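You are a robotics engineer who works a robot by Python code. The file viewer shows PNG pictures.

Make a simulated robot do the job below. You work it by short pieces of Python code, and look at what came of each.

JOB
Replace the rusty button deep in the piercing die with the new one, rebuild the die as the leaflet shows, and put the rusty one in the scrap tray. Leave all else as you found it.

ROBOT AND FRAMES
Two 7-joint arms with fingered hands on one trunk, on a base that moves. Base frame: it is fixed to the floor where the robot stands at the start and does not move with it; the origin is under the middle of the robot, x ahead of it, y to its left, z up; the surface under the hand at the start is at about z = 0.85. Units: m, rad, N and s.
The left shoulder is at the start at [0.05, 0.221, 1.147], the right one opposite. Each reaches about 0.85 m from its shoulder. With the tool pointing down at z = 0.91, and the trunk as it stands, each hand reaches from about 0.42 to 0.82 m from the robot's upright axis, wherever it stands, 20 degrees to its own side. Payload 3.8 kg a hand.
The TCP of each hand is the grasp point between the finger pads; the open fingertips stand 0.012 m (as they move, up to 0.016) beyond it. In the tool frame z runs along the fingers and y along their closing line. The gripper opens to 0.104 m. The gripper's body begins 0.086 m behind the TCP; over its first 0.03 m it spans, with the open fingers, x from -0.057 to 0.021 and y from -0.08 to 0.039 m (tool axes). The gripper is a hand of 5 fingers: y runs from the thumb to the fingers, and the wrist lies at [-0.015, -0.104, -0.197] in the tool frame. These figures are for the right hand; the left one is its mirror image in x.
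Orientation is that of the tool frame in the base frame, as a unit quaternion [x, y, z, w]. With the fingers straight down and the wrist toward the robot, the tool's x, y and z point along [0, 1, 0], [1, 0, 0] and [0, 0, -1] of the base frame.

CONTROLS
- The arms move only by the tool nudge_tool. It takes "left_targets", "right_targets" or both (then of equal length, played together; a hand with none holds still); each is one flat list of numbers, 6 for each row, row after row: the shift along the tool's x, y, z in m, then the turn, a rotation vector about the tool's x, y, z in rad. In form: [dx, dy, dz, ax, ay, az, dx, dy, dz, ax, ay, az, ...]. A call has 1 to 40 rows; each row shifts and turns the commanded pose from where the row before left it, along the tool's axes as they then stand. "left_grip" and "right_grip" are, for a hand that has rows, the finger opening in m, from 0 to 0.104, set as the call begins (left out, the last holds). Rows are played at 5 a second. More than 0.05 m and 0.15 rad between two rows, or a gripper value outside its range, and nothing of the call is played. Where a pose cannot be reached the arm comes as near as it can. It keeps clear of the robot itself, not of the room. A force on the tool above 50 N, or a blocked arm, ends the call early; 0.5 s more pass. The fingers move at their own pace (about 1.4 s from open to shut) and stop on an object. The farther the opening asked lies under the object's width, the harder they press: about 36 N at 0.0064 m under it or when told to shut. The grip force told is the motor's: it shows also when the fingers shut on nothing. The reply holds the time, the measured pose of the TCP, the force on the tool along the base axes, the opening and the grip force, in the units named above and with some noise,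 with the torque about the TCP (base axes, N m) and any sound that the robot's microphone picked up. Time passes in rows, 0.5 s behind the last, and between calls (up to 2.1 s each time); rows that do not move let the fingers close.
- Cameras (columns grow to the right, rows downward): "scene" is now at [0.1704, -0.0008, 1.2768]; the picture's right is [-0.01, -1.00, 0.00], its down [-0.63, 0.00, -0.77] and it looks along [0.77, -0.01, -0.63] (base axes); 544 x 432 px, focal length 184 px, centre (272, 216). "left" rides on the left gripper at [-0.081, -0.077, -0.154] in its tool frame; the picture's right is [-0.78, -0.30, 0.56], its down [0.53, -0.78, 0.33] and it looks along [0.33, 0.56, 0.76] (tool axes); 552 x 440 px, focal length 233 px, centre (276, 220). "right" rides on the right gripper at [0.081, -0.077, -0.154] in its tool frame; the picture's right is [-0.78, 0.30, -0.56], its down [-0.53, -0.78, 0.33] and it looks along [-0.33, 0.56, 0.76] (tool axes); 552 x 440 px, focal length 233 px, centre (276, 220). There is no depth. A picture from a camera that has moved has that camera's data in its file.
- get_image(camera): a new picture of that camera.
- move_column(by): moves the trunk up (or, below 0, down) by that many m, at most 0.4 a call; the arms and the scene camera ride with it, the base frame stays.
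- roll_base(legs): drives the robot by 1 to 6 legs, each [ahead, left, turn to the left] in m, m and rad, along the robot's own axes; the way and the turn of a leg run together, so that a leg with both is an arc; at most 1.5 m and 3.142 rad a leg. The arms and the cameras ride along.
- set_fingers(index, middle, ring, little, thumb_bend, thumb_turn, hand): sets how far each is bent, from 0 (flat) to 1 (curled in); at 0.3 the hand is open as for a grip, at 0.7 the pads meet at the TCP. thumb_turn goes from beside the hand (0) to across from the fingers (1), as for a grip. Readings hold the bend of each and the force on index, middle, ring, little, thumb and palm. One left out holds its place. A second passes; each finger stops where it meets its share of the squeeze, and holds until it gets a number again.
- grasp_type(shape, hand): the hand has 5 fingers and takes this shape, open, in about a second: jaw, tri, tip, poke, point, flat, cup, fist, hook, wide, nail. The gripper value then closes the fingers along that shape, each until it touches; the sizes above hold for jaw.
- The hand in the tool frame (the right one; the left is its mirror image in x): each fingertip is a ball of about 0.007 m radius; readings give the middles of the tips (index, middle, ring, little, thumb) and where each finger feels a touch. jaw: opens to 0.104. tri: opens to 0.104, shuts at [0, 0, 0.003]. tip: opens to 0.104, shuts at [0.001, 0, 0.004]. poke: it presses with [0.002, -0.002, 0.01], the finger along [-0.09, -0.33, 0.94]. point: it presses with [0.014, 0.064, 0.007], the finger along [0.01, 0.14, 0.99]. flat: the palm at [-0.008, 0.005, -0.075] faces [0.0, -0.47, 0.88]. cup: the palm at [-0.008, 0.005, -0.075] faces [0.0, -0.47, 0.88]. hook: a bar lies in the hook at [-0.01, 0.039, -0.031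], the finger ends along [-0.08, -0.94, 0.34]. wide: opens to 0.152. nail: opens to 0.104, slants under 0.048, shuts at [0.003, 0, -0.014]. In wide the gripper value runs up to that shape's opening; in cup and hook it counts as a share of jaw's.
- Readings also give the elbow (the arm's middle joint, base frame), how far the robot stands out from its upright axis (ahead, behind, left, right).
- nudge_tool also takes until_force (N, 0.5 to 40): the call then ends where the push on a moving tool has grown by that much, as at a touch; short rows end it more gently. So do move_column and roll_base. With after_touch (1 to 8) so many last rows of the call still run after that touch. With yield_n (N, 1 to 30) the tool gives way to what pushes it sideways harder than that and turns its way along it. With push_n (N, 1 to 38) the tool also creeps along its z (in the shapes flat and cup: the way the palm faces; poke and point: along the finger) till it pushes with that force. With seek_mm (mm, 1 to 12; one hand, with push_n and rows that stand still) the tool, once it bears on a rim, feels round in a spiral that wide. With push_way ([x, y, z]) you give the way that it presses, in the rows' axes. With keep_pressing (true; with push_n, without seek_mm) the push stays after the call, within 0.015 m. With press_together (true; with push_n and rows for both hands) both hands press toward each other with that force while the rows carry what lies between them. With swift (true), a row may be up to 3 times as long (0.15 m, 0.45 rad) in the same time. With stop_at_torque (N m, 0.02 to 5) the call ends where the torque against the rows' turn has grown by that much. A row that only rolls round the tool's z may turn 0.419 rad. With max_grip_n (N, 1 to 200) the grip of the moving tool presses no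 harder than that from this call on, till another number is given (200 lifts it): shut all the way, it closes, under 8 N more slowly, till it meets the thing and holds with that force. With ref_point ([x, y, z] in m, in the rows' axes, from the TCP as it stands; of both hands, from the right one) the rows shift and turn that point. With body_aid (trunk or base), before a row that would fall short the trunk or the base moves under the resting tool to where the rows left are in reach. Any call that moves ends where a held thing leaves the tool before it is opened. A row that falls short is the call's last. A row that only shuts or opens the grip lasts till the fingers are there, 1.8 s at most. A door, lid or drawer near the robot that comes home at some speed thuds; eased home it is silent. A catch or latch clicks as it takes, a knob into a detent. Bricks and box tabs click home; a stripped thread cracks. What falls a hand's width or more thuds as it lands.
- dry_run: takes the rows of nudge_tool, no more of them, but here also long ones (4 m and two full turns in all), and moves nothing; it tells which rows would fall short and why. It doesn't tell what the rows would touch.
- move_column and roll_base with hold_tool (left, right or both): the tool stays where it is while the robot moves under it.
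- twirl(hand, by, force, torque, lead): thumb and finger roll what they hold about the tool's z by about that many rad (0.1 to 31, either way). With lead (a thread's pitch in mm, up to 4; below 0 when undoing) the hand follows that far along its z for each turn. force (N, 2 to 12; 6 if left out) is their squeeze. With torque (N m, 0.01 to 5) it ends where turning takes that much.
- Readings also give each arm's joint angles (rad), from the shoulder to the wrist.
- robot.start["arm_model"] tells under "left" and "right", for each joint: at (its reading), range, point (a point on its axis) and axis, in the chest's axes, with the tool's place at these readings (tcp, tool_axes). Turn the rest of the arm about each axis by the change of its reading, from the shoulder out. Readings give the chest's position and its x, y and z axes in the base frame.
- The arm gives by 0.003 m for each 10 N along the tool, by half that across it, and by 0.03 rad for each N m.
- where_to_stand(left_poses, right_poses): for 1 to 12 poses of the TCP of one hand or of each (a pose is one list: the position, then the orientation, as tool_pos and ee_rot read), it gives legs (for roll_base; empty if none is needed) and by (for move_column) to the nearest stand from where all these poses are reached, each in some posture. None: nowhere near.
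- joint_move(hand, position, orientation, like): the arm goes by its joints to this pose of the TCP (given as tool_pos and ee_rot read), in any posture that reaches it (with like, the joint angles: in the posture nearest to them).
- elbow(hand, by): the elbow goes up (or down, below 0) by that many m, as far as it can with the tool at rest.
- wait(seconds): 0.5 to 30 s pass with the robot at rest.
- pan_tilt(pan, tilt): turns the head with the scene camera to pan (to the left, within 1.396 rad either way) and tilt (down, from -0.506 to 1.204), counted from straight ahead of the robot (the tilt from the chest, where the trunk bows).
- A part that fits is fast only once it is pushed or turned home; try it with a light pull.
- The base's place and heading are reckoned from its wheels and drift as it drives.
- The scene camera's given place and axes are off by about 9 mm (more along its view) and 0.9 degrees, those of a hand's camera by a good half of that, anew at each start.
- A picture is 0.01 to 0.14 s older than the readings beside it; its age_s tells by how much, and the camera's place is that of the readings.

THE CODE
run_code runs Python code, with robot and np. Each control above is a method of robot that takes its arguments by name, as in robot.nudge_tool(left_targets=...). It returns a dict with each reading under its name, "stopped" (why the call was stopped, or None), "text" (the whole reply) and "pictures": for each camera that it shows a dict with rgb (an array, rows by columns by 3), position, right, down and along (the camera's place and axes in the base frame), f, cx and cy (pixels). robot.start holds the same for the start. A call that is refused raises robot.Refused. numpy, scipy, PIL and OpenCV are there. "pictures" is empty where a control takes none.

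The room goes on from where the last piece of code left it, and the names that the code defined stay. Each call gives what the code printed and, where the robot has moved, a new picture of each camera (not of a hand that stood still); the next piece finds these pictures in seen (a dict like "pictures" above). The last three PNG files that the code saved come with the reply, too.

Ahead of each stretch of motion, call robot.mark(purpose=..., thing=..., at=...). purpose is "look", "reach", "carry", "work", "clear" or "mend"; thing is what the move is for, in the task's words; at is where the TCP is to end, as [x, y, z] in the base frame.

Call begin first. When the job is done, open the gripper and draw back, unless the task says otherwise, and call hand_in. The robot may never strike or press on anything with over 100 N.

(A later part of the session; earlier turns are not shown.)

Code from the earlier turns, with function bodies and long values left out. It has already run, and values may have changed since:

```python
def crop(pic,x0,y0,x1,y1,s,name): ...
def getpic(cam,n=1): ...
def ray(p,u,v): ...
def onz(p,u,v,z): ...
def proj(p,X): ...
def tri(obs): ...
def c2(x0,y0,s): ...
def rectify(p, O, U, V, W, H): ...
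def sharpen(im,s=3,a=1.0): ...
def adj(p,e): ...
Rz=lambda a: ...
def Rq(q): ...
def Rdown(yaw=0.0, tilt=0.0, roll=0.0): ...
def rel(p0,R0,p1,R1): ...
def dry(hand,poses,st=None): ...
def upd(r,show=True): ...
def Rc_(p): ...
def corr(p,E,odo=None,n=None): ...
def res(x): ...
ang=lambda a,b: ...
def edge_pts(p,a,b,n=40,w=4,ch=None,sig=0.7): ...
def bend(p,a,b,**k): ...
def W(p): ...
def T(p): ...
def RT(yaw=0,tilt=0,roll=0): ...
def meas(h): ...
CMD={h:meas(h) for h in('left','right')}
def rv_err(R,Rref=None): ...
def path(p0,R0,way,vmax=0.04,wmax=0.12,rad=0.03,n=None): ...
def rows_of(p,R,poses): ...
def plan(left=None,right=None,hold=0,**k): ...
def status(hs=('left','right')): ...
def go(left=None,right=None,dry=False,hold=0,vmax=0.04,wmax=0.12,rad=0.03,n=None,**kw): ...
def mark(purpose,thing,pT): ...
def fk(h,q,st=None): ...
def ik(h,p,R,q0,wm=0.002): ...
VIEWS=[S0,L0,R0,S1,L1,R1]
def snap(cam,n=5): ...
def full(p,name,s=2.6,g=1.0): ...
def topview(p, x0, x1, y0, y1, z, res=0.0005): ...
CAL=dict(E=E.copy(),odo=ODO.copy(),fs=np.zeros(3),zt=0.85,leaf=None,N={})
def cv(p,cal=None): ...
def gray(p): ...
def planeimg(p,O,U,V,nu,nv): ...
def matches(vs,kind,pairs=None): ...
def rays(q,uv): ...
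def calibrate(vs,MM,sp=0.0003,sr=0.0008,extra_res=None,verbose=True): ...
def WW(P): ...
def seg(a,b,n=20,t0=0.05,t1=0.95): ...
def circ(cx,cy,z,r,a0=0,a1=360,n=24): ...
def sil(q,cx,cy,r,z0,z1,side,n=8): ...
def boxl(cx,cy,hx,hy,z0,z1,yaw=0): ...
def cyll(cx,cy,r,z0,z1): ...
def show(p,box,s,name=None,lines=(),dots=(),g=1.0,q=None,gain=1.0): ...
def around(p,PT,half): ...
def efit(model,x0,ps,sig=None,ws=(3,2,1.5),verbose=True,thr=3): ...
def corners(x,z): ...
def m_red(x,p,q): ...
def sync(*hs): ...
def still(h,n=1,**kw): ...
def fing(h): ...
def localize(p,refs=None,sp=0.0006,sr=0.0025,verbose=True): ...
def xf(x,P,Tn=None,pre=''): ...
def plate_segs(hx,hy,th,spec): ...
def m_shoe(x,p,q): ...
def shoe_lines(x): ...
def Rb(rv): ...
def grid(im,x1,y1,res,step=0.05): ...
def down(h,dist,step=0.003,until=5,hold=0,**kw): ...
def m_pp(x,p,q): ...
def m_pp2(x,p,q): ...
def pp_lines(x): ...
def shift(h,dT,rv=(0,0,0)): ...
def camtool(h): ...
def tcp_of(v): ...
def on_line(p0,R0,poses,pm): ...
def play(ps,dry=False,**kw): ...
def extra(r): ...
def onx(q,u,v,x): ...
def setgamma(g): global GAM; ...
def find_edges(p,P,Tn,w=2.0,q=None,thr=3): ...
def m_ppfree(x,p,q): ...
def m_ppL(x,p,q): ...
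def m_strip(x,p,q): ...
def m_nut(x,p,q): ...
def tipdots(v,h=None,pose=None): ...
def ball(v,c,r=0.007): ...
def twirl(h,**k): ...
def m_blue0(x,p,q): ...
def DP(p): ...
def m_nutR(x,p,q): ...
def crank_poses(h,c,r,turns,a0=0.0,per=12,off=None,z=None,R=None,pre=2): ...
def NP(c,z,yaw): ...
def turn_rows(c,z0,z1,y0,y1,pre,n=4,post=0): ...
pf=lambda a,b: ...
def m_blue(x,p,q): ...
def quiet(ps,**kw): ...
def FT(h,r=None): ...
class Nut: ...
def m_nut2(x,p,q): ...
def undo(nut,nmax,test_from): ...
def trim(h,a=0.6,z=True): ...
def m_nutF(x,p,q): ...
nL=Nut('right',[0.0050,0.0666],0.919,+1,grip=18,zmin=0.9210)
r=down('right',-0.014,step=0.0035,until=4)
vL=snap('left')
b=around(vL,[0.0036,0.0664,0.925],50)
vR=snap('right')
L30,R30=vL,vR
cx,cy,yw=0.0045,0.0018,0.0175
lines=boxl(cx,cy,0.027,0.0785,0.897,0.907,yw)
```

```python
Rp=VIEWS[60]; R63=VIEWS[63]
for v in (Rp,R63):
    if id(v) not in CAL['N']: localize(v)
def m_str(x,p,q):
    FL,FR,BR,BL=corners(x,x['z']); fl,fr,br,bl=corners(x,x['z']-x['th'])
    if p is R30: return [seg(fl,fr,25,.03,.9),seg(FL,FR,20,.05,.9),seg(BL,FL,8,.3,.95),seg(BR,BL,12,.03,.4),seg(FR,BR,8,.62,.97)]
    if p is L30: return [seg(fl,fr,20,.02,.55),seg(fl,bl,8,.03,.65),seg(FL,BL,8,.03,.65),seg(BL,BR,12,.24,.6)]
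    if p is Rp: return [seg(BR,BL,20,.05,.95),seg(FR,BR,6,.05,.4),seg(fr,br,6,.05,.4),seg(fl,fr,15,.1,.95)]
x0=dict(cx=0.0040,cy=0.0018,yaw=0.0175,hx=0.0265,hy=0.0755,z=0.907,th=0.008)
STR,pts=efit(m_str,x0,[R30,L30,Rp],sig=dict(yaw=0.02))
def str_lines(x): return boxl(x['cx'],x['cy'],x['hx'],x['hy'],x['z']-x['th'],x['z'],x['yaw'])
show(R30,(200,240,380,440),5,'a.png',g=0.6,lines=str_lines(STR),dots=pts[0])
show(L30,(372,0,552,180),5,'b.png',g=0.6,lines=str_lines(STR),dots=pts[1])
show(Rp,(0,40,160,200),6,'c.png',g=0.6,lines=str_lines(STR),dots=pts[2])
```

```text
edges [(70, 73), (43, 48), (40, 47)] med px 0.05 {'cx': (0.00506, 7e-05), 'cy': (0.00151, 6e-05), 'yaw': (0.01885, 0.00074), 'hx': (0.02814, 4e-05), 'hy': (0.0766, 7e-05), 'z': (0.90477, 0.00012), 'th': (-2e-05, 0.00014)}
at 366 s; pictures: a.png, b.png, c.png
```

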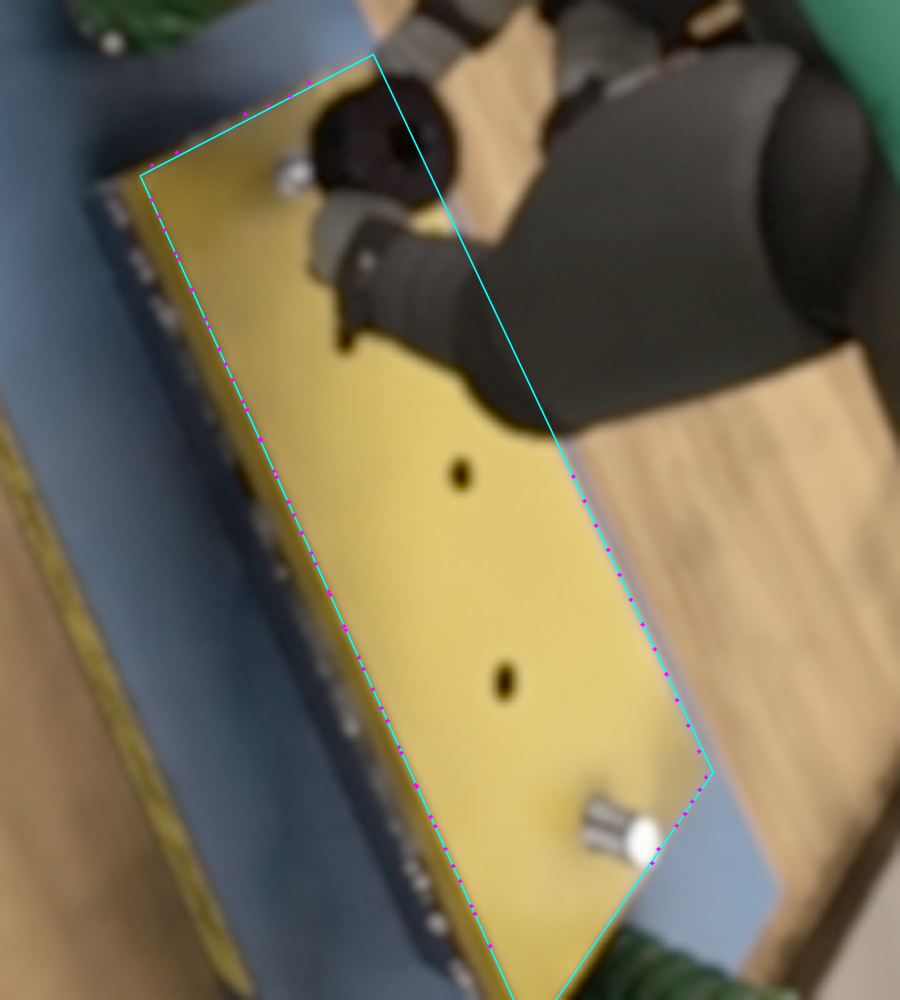

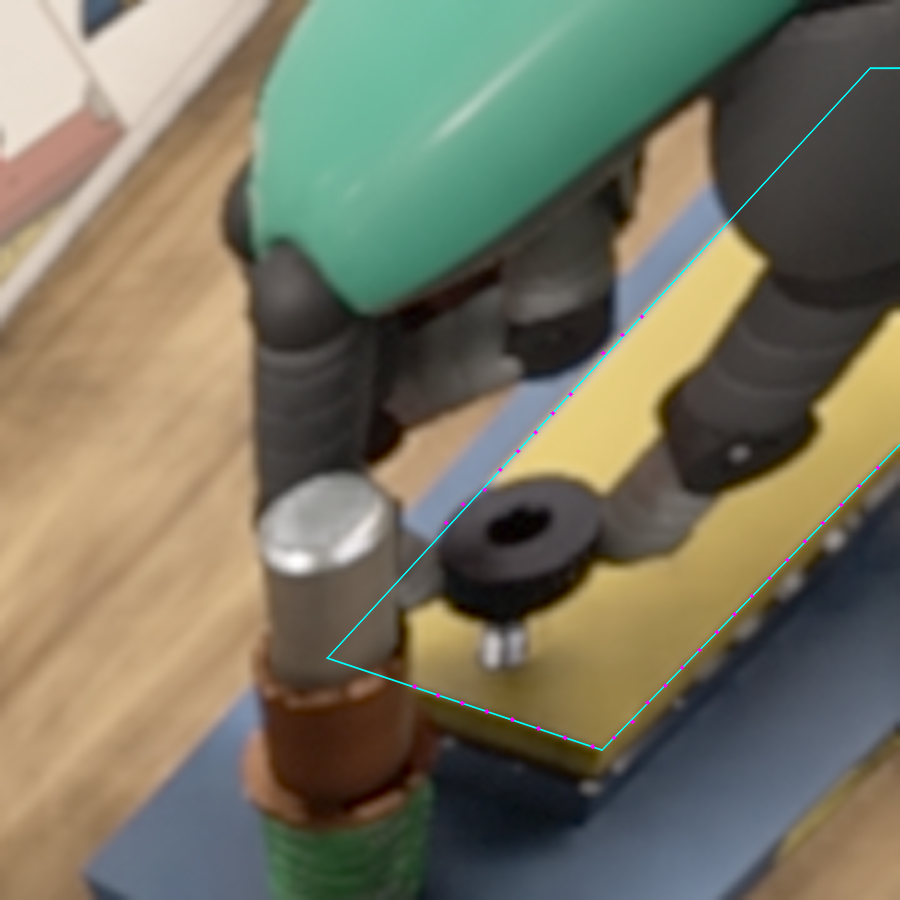

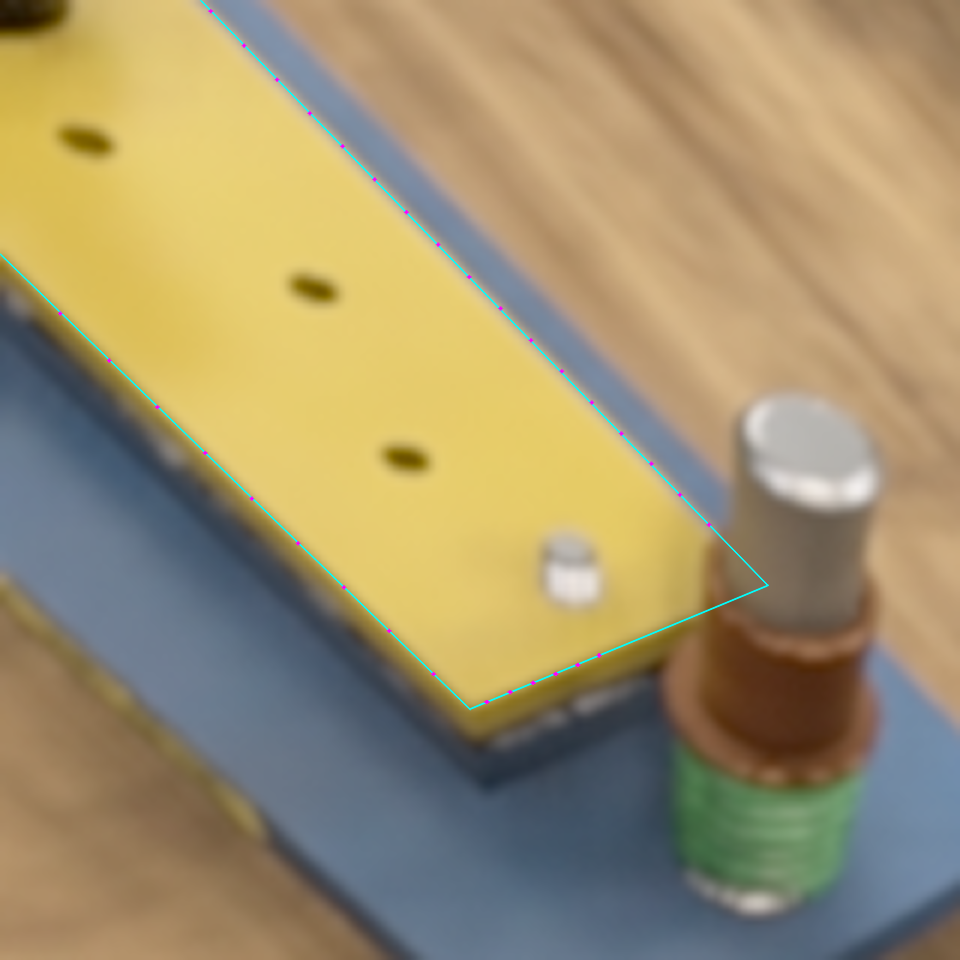

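```python
FL,FR,BR,BL=corners(STR,STR['z'])
def prof(v,P,zs):
    q=cv(v); uv=proj(q,WW(np.array([[P[0],P[1],z] for z in zs])))
    from scipy.ndimage import map_coordinates
    return np.array([map_coordinates(v['f32'][...,c],[uv[:,1]-.5,uv[:,0]-.5],order=1) for c in range(3)]).T
zs=np.arange(0.910,0.868,-0.001)
def avgprof(v,A,B,t0,t1): return np.mean([prof(v,A+(B-A)*t,zs) for t in np.linspace(t0,t1,30)],0)
a=avgprof(L30,FL,BL,.05,.5); b=avgprof(Rp,FR,BR,.05,.4); c=avgprof(R30,FL,FR,.1,.8); d=avgprof(L30,FL,FR,.05,.5)
for z,i,j,k,l in zip(zs,a,b,c,d): print(round(z,3),i.round(),j.round(),k.round(),l.round())
```

```text
0.91 [78. 60. 25.] [192. 154.  53.] [154. 121.  49.] [116.  90.  37.]
0.909 [78. 60. 25.] [191. 153.  54.] [151. 119.  49.] [113.  88.  37.]
0.908 [77. 59. 26.] [186. 149.  53.] [147. 116.  48.] [109.  85.  35.]
0.907 [74. 57. 25.] [177. 141.  50.] [139. 109.  45.] [103.  80.  32.]
0.906 [66. 51. 21.] [162. 129.  43.] [126.  99.  38.] [96. 74. 29.]
0.905 [55. 41. 14.] [144. 112.  33.] [112.  86.  30.] [89. 68. 25.]
0.904 [42. 30.  7.] [125.  95.  23.] [97. 72. 21.] [84. 63. 21.]
0.903 [33. 23.  2.] [108.  81.  15.] [83. 61. 13.] [76. 57. 18.]
0.902 [28. 19.  1.] [95. 70. 11.] [74. 53. 10.] [70. 52. 16.]
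0.901 [27. 19.  2.] [88. 65. 10.] [69. 49.  9.] [65. 48. 15.]
0.9 [27. 19.  3.] [84. 62. 11.] [66. 47. 10.] [62. 46. 16.]
0.899 [27. 20.  4.] [80. 60. 14.] [64. 46. 12.] [59. 45. 18.]
0.898 [26. 19.  5.] [76. 57. 16.] [61. 45. 15.] [59. 45. 20.]
0.897 [24. 18.  5.] [70. 53. 17.] [57. 42. 16.] [57. 45. 23.]
0.896 [21. 15.  5.] [64. 48. 19.] [51. 39. 17.] [55. 43. 25.]
0.895 [17. 11.  3.] [58. 44. 21.] [46. 35. 18.] [52. 41. 26.]
0.894 [12.  7.  2.] [54. 43. 26.] [40. 32. 19.] [48. 40. 26.]
0.893 [8. 5. 1.] [53. 44. 33.] [36. 29. 20.] [45. 38. 27.]
0.892 [6. 4. 2.] [53. 46. 40.] [34. 28. 22.] [44. 37. 29.]
0.891 [6. 4. 4.] [52. 48. 44.] [32. 28. 24.] [40. 35. 29.]
0.89 [6. 5. 6.] [49. 46. 46.] [30. 27. 25.] [36. 32. 28.]
0.889 [7. 7. 9.] [44. 43. 44.] [26. 25. 25.] [33. 30. 28.]
0.888 [ 8.  8. 10.] [37. 37. 40.] [22. 22. 23.] [29. 27. 26.]
0.887 [ 7.  8. 11.] [30. 31. 36.] [18. 18. 20.] [25. 24. 25.]
0.886 [ 7.  8. 11.] [24. 27. 32.] [14. 15. 18.] [21. 21. 23.]
0.885 [ 6.  8. 11.] [20. 23. 30.] [11. 13. 16.] [18. 18. 21.]
0.884 [ 5.  7. 10.] [17. 22. 28.] [10. 12. 15.] [15. 16. 19.]
0.883 [ 5.  7. 10.] [16. 21. 28.] [ 9. 11. 15.] [13. 14. 18.]
0.882 [ 5.  7. 10.] [15. 20. 27.] [ 8. 10. 14.] [11. 13. 17.]
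0.881 [5. 6. 9.] [15. 20. 27.] [ 8. 10. 14.] [10. 12. 16.]
0.88 [4. 6. 9.] [14. 19. 27.] [ 7. 10. 14.] [ 9. 11. 16.]
0.879 [4. 5. 8.] [14. 19. 26.] [ 7. 10. 14.] [ 9. 11. 16.]
0.878 [4. 5. 7.] [14. 19. 27.] [ 7. 10. 14.] [ 9. 11. 17.]
0.877 [3. 5. 7.] [14. 20. 28.] [ 7. 10. 15.] [ 9. 12. 17.]
0.876 [3. 4. 7.] [16. 22. 30.] [ 8. 11. 16.] [10. 13. 19.]
0.875 [3. 4. 6.] [17. 24. 33.] [ 9. 12. 18.] [10. 14. 20.]
0.874 [3. 4. 6.] [19. 26. 36.] [10. 14. 20.] [12. 15. 21.]
0.873 [3. 4. 6.] [21. 29. 39.] [11. 15. 22.] [13. 16. 23.]
0.872 [3. 5. 7.] [23. 31. 42.] [12. 17. 23.] [14. 18. 25.]
0.871 [3. 5. 7.] [24. 32. 44.] [13. 18. 25.] [15. 19. 26.]
0.87 [3. 5. 8.] [25. 34. 46.] [13. 18. 26.] [15. 20. 27.]
0.869 [4. 6. 9.] [25. 34. 47.] [13. 19. 26.] [16. 20. 28.]
0.868 [4. 6. 9.] [26. 35. 48.] [13. 19. 27.] [17. 21. 29.]
at 366 s; pictures: none, as the robot has not moved
```

```python
STR['th']=0.0095
trim('right')
mark('carry','left knurled nut',[0.020,-0.342,0.885])
wp=[NP((0.003,0.060),0.965,0.6),NP((0.006,-0.01),1.028,0.42),NP((0.014,-0.19),1.028,0.22),NP((0.020,-0.335),0.96,0.1),NP((0.020,-0.342),0.915,0.1)]
go(right=wp,dry=True)
r=go(right=wp,rad=0.05)
vR=snap('right'); localize(vR); full(vR,'a.png')
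show(vR,around(vR,[0.02,-0.342,0.885],50),8,'b.png',g=0.7,lines=cyll(0.020,-0.342,0.0085,0.862,0.875))
```

```text
15 rows: every row is in reach
t 369.2 stopped: None {}
right T [ 0.0212 -0.3423  0.9128] rot [ 0.0028 -0.0005  0.1045] | meas-cmd [ 0.0012 -0.0003 -0.0022] [ 0.0028 -0.0004  0.0045]
   F [ 0.4639 -0.1866 -0.9   ] M [ 0.0278 -0.0112  0.    ] w 0.0189 gf 10.0 tip ff [8.2, 0.0, 0.0, 0.0, 8.3, 0.1] q [1.709, 1.41, -1.695, 1.936, -1.936, 0.88, -2.585] elb [-0.3753 -0.5096  1.1501]
loc right 157 66 dpos [-0.0001  0.0016  0.001 ] drot [-0.0008  0.0002 -0.0023] rms 0.81
at 369 s; pictures: scene, right, a.png, b.png
```

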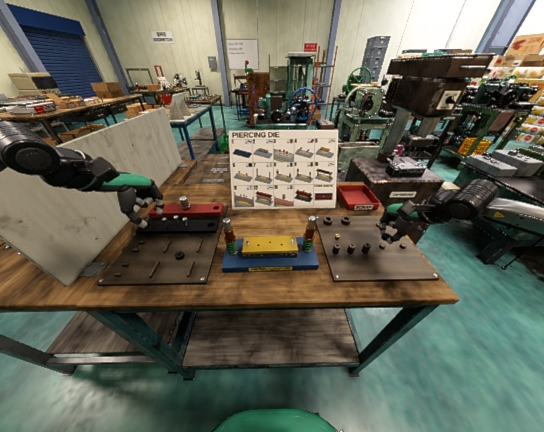

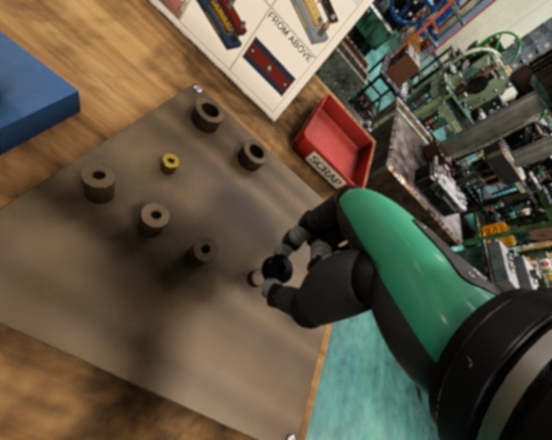

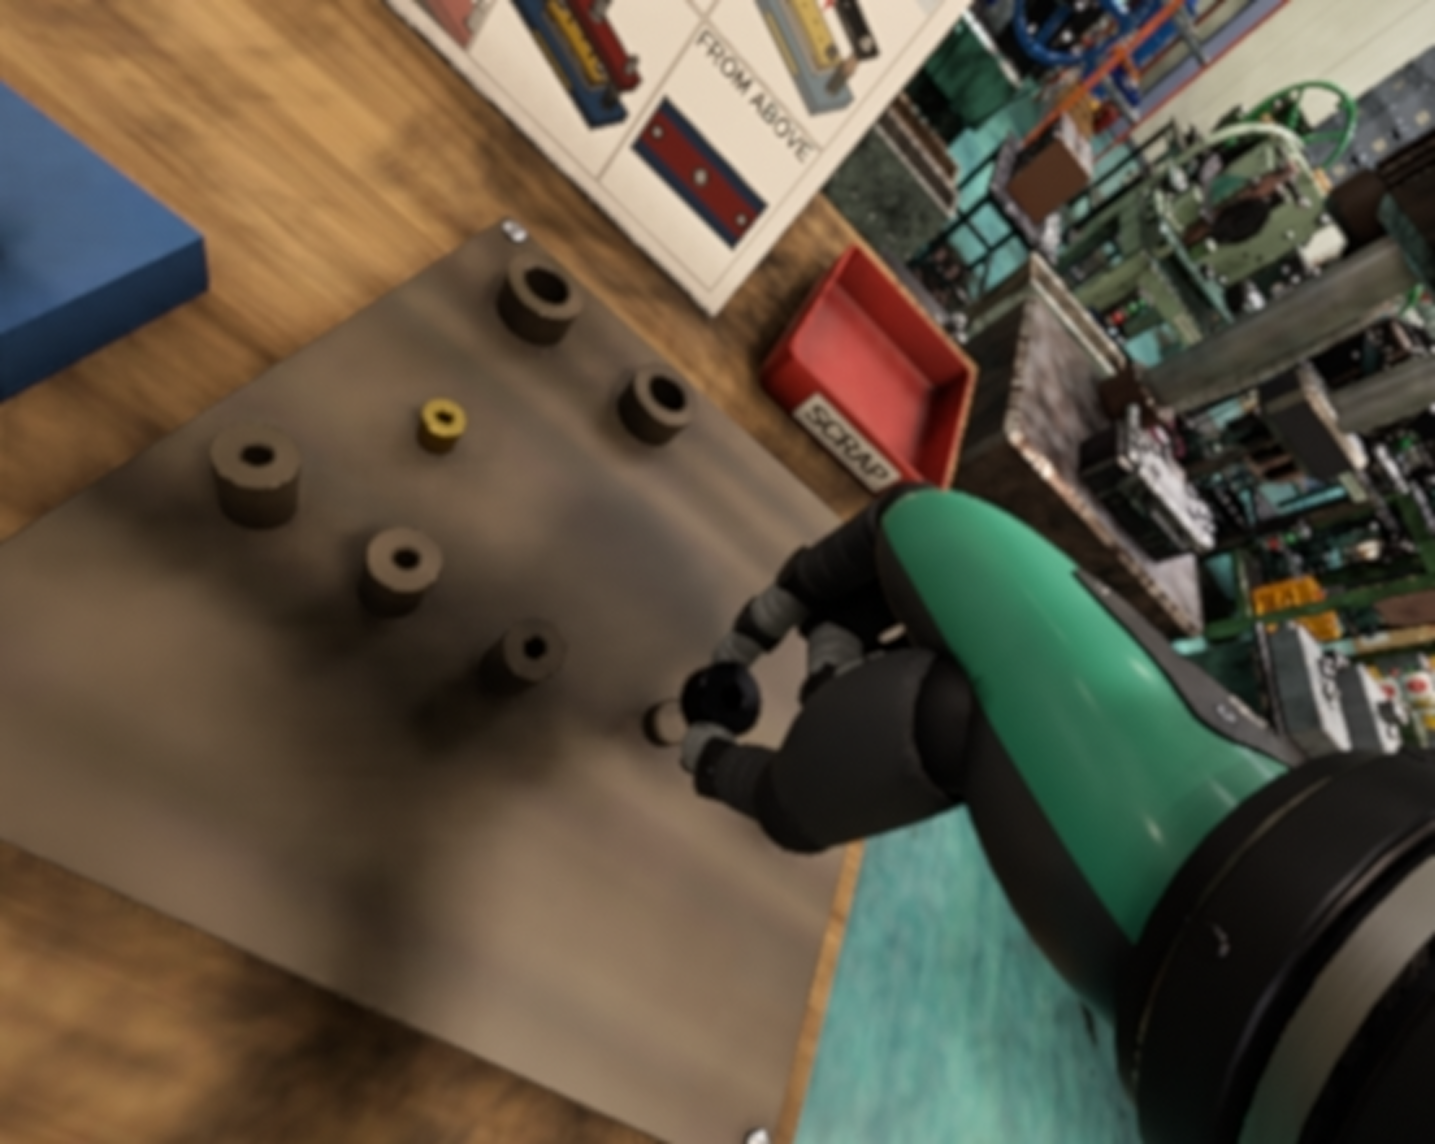

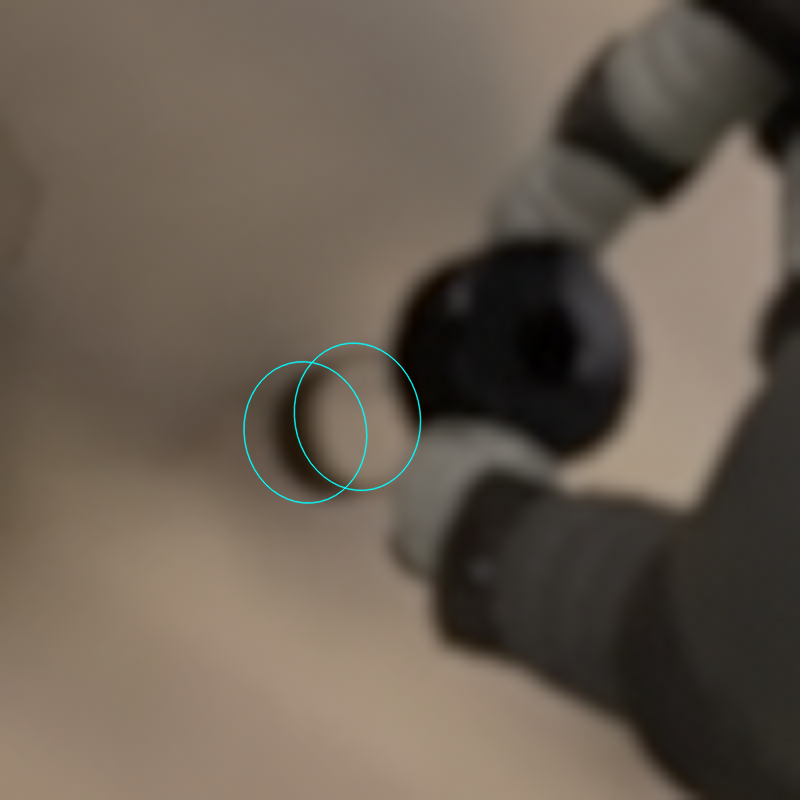

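```python
R31=vR; S31=snap('scene',8)
def m_ped(x,p,q):
    o=T(q['position']); a=np.degrees(np.arctan2(o[1]-x['y'],o[0]-x['x']))
    if p is R31: return [circ(x['x'],x['y'],0.862,x['r'],a-65,a+65,14),circ(x['x'],x['y'],x['z'],x['r'],a-80,a+80,16)]
    return [circ(x['x'],x['y'],0.862,x['r'],a-65,a+65,14),circ(x['x'],x['y'],x['z'],x['r'],a-80,a+80,16)]
PED,pts=efit(m_ped,dict(x=0.0185,y=-0.347,z=0.870,r=0.008),[R31],ws=(1.5,1.2,1.0),thr=1.5)
pl=cyll(PED['x'],PED['y'],PED['r'],0.862,PED['z'])
pT=T(tcp_of(R31)[0]); print(pT, T(cv(R31)['position']))
def m_nutH(x,p,q):
    o=T(q['position']); a=np.degrees(np.arctan2(o[1]-x['y'],o[0]-x['x']))
    return [circ(x['x'],x['y'],x['z'],0.01185,a+120,a+240,16),circ(x['x'],x['y'],x['z']-0.01118,0.01185,a-55,a+25,14)]
NH,pts2=efit(m_nutH,dict(x=pT[0],y=pT[1],z=pT[2]+0.002),[R31],sig=dict(x=.001,y=.001,z=.002))
show(R31,around(R31,[0.02,-0.342,0.885],40),10,'a.png',g=0.7,lines=pl+cyll(NH['x'],NH['y'],0.01185,NH['z']-0.01118,NH['z']),dots=list(pts[0])+list(pts2[0]))
show(S31,(325,205,425,275),10,'b.png',g=0.7,lines=pl)
show(R31,around(R31,[0.062,-0.2165,0.87],20),20,'c.png',g=0.7,lines=cyll(0.062,-0.2165,0.0065,0.862,0.877))
```

```text
edges [(17, 30)] med px 0.14 {'x': (0.02045, 0.00032), 'y': (-0.35022, 0.0003), 'z': (0.87595, 0.00051), 'r': (0.0131, 0.00026)}
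[ 0.0193 -0.3412  0.9134] [-0.0636 -0.2625  1.0697]
edges [(30, 30)] med px 0.14 {'x': (0.02104, 0.00033), 'y': (-0.34134, 0.00029), 'z': (0.91382, 0.00058)}
at 369 s; pictures: a.png, b.png, c.png
```

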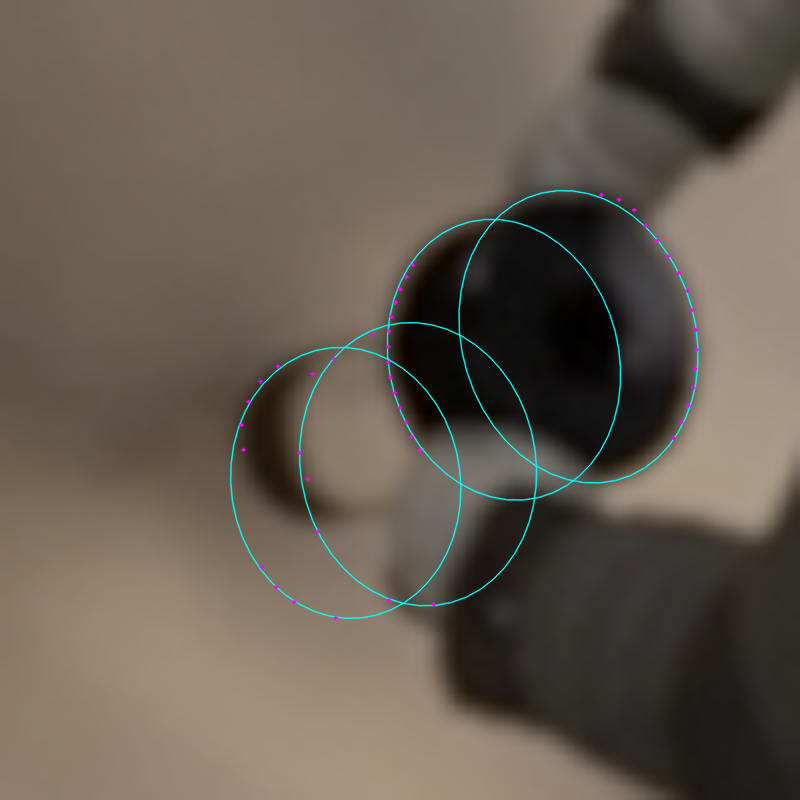

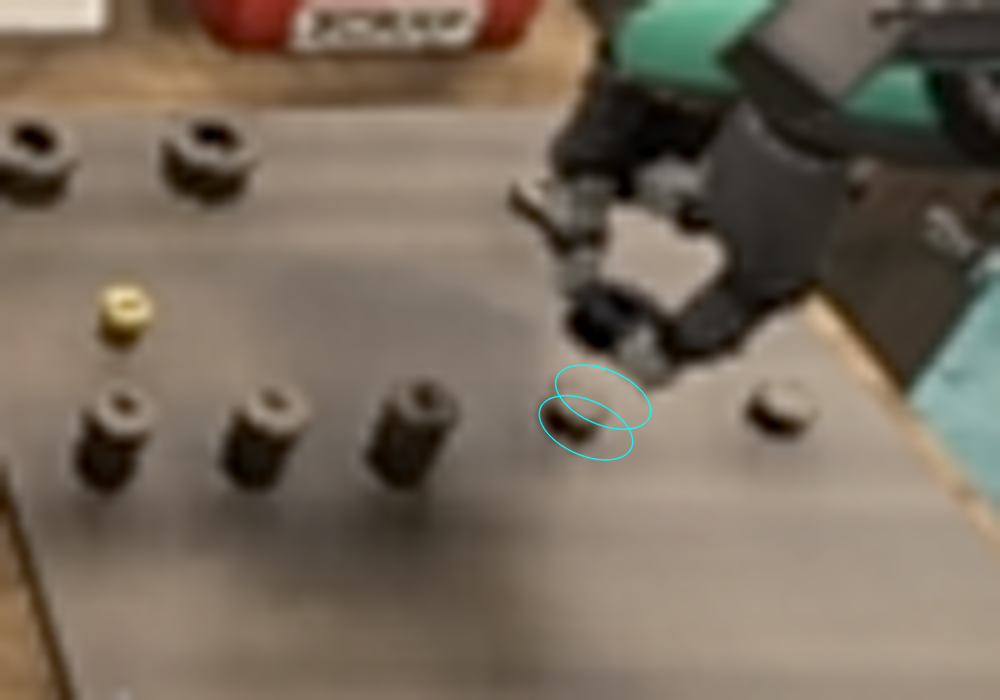

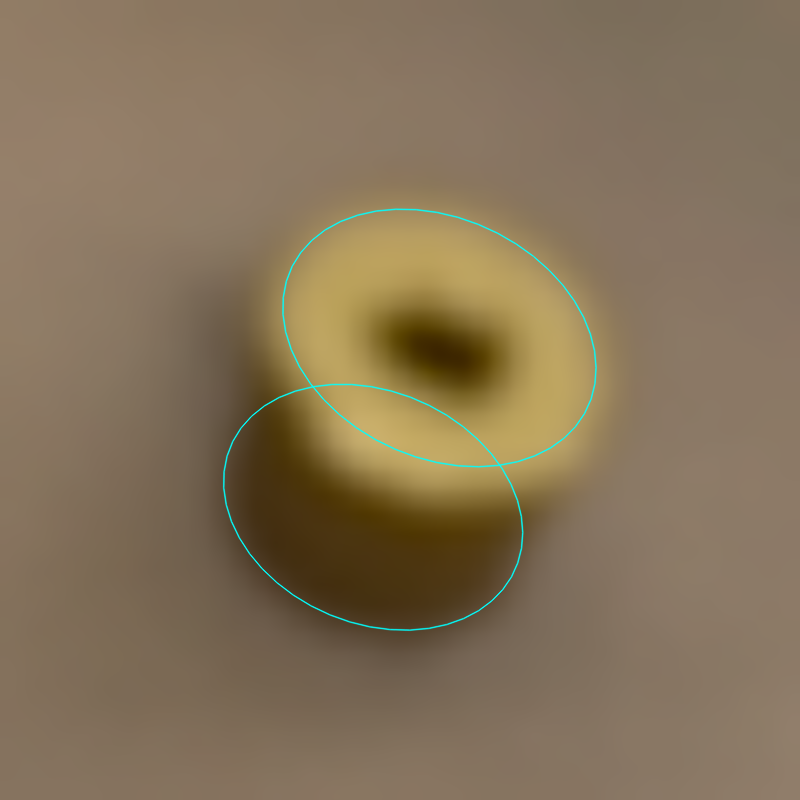

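```python
bx=around(R31,[0.02,-0.342,0.885],40); f_=c2(bx[0],bx[1],10)
pb=T(onz(cv(R31),*f_(315,447),0.862)); print(pb)
def m_ped(x,p,q):
    o=T(q['position']); a=np.degrees(np.arctan2(o[1]-x['y'],o[0]-x['x']))
    return [circ(x['x'],x['y'],0.862,x['r'],a-65,a+65,14),circ(x['x'],x['y'],x['z'],x['r'],a-70,a+70,16)]
PED,pts=efit(m_ped,dict(x=pb[0],y=pb[1],z=0.870,r=0.008),[R31],ws=(1.5,1.2),thr=1.5,sig=dict(x=.001,y=.001,z=.002,r=.0004))
pl=cyll(PED['x'],PED['y'],PED['r'],0.862,PED['z'])
show(R31,bx,10,'a.png',g=0.7,lines=pl,dots=list(pts[0]))
show(S31,(325,205,425,275),10,'b.png',g=0.7,lines=pl)
```

```text
[ 0.0212 -0.3454  0.862 ]
edges [(30, 30)] med px 0.09 {'x': (0.0216, 0.00024), 'y': (-0.34486, 0.00022), 'z': (0.87263, 0.00028), 'r': (0.00782, 0.00024)}
at 369 s; pictures: a.png, b.png
```

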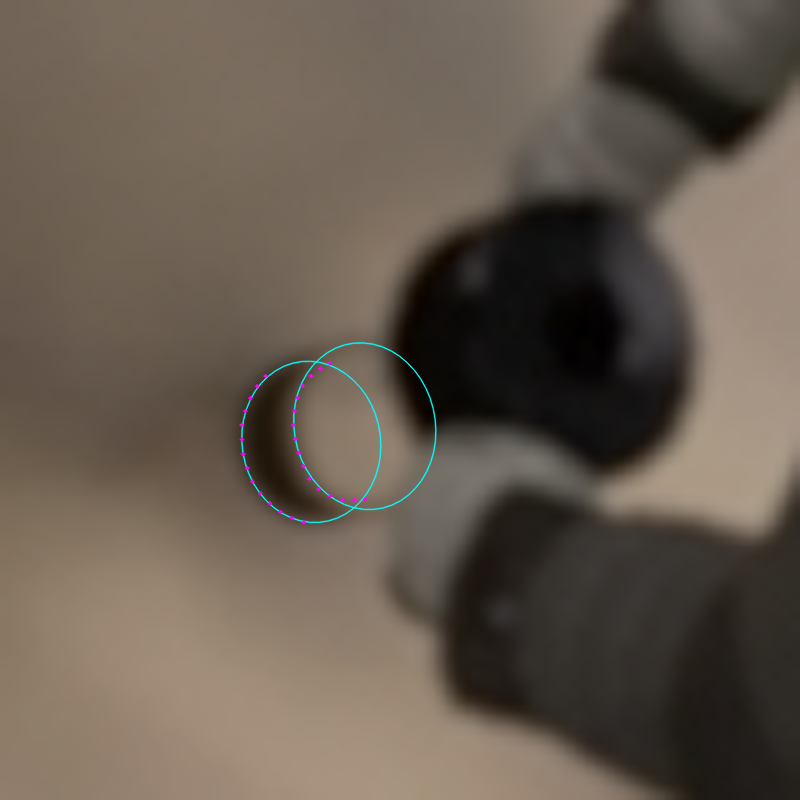

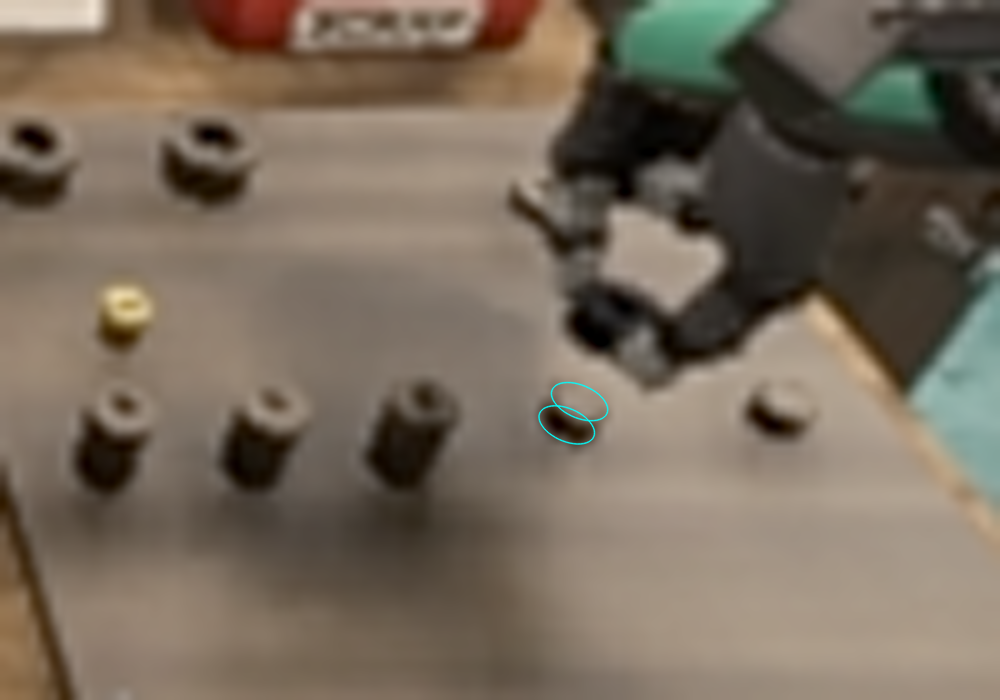

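```python
d=np.array([PED['x']-NH['x'],PED['y']-NH['y']])
ps=[shift('right',[d[0]*a,d[1]*a,-z]) for a,z in((0.5,0.005),(1,0.010),(1,0.015),(1,0.020),(1,0.025),(1,0.028),(1,0.0305),(1,0.0325))]
r=play({'right':ps},until_force=2.0)
fing('right')
vR=snap('right'); show(vR,around(vR,[0.02,-0.345,0.88],40),10,'a.png',g=0.7,lines=pl)
vS=snap('scene',6); show(vS,(355,215,415,265),14,'b.png',g=0.7,lines=pl)
```

```text
t 371.5 stopped: stopped in row 8 (right hand): the force on the tool changed by as much as was asked; the commanded pose now lies on the row's line, as far along as the tool got {}
right T [ 0.0214 -0.3452  0.8841] rot [ 0.0028 -0.0005  0.1045] | meas-cmd [0.0009 0.0003 0.    ] [ 0.0028 -0.0004  0.0045]
   F [ 0.2965 -0.3348 -0.4   ] M [ 0.0055 -0.013   0.02  ] w 0.0183 gf 10.4 tip ff [8.8, 0.0, 0.0, 0.1, 8.5, 0.0] q [1.655, 1.398, -1.716, 1.913, -1.984, 0.813, -2.562] elb [-0.3754 -0.5072  1.144 ]
tips [[-0.0001, 0.0161, 0.0034], [-0.0076, -0.0026, -0.059], [-0.0255, -0.0039, -0.0661], [-0.037, -0.0059, -0.0711], [0.0009, -0.017, 0.0034]] touch [[0.0013, 0.0118, 0.0044], None, None, None, [0.0001, -0.0124, 0.0032]] bend [0.63, 1.0, 1.0, 1.0, 0.63, 1.0]
at 371 s; pictures: scene, right, a.png, b.png
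```

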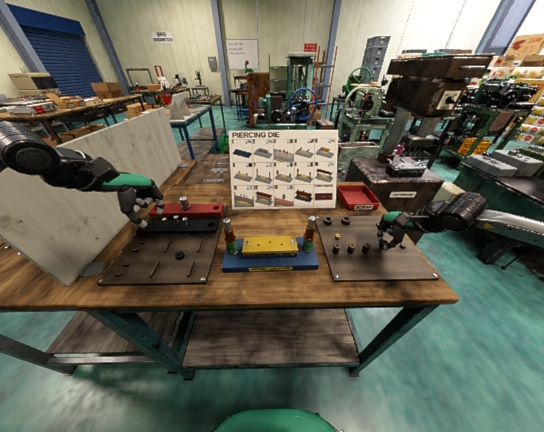

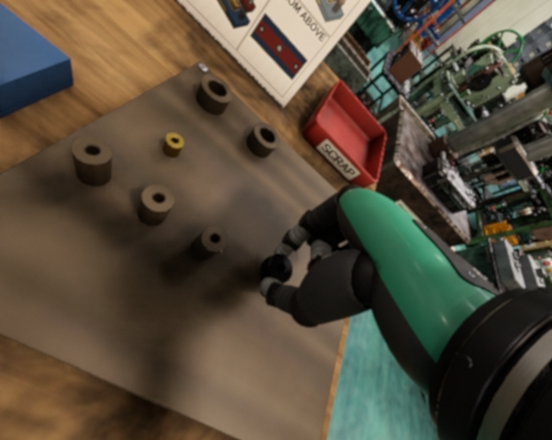

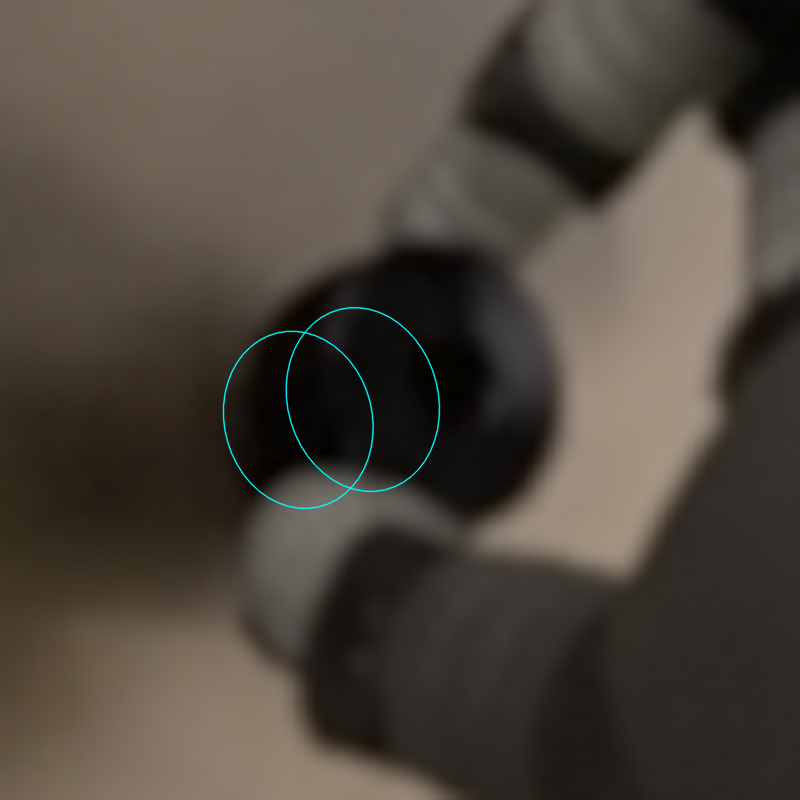

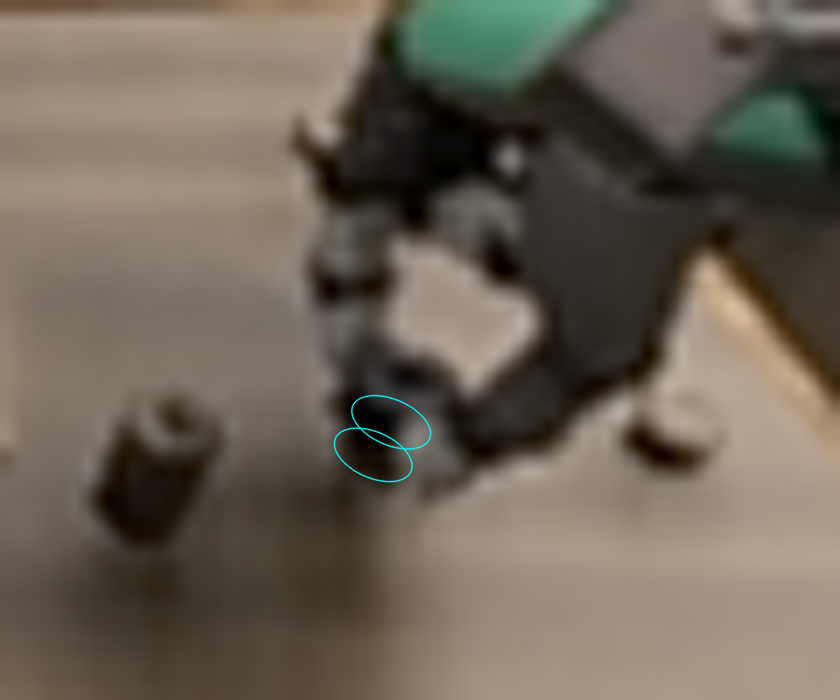

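```python
NUT_L_AT=T(meas('right')[0]).copy(); print(NUT_L_AT)
mark('clear','left knurled nut',[-0.007,-0.285,1.02])
p0=T(CMD['right'][0])
ps=[CMD['right']]*2+path(*CMD['right'],[NP(p0[:2],0.925,0.1),NP((-0.007,-0.285),1.02,0.3)],vmax=0.04,wmax=0.12,rad=0.03)
r=play({'right':ps},right_grip=0.034)
mark('reach','yellow stripper plate',[0.005,-0.0015,0.903])
upd(robot.grasp_type(shape='jaw',hand='left'),show=False)
trim('left')
yw=STR['yaw']
wp=[NP((-0.002,0.20),1.032,-0.2),NP((0.005,0.03),1.032,0),NP((0.005,-0.0015),0.985,yw),NP((0.005,-0.0015),0.94,yw)]
go(left=wp,dry=True)
r=go(left=wp,rad=0.04,left_grip=0.072)
fing('left')
vL=snap('left'); vR=snap('right'); localize(vL); localize(vR)
show(vL,(160,120,500,400),4,'a.png',g=0.7,lines=str_lines(STR))
show(vR,(0,0,360,320),4,'b.png',g=0.7,lines=str_lines(STR)+pl)
```

```text
[ 0.0214 -0.3452  0.8841]
t 374.4 stopped: None {}
right T [-0.0075 -0.2866  1.0196] rot [-0.0011  0.0017  0.3058] | meas-cmd [-0.0005 -0.0016 -0.0004] [-0.0014  0.0015  0.0058]
   F [-0.7604  0.5214 -0.5   ] M [-0.0093  0.0037 -0.02  ] w 0.0342 gf 0.0 tip ff [0.0, 0.0, 0.2, 0.0, 0.0, 0.0] q [1.822, 1.398, -1.496, 2.054, -1.7, 1.127, -2.747] elb [-0.3781 -0.5047  1.1646]
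11 rows: every row is in reach
t 378.4 stopped: None {}
left T [ 0.0053 -0.0017  0.9401] rot [-0.0011  0.0017  0.019 ] | meas-cmd [ 0.0003 -0.0002  0.0001] [-0.0011  0.0016  0.0002]
   F [-0.2794 -0.4266 -1.    ] M [-0.0149 -0.0371  0.03  ] w 0.071 gf 0.0 jaw ff [0.1, 0.1, 0.0, 0.0, 0.0, 0.0] q [1.689, 0.499, -1.592, 1.906, 0.904, -1.464, 1.471] elb [-0.1813  0.3298  1.1485]
tips [[-0.0065, 0.0427, 0.0031], [0.0111, 0.0436, 0.0041], [0.0272, 0.0438, -0.0003], [0.0434, 0.0446, -0.0127], [0.0002, -0.0442, 0.0031]] touch None bend [0.43, 0.42, 0.42, 0.42, 0.43, 0.99]
loc left 343 750 dpos [ 0.0003 -0.0002 -0.0007] drot [ 0.0011 -0.0009 -0.0004] rms 0.5
loc right 434 770 dpos [ 0.0003 -0.      0.0006] drot [-0.0022 -0.0002 -0.0015] rms 0.43
at 378 s; pictures: scene, right, left, a.png, b.png
```

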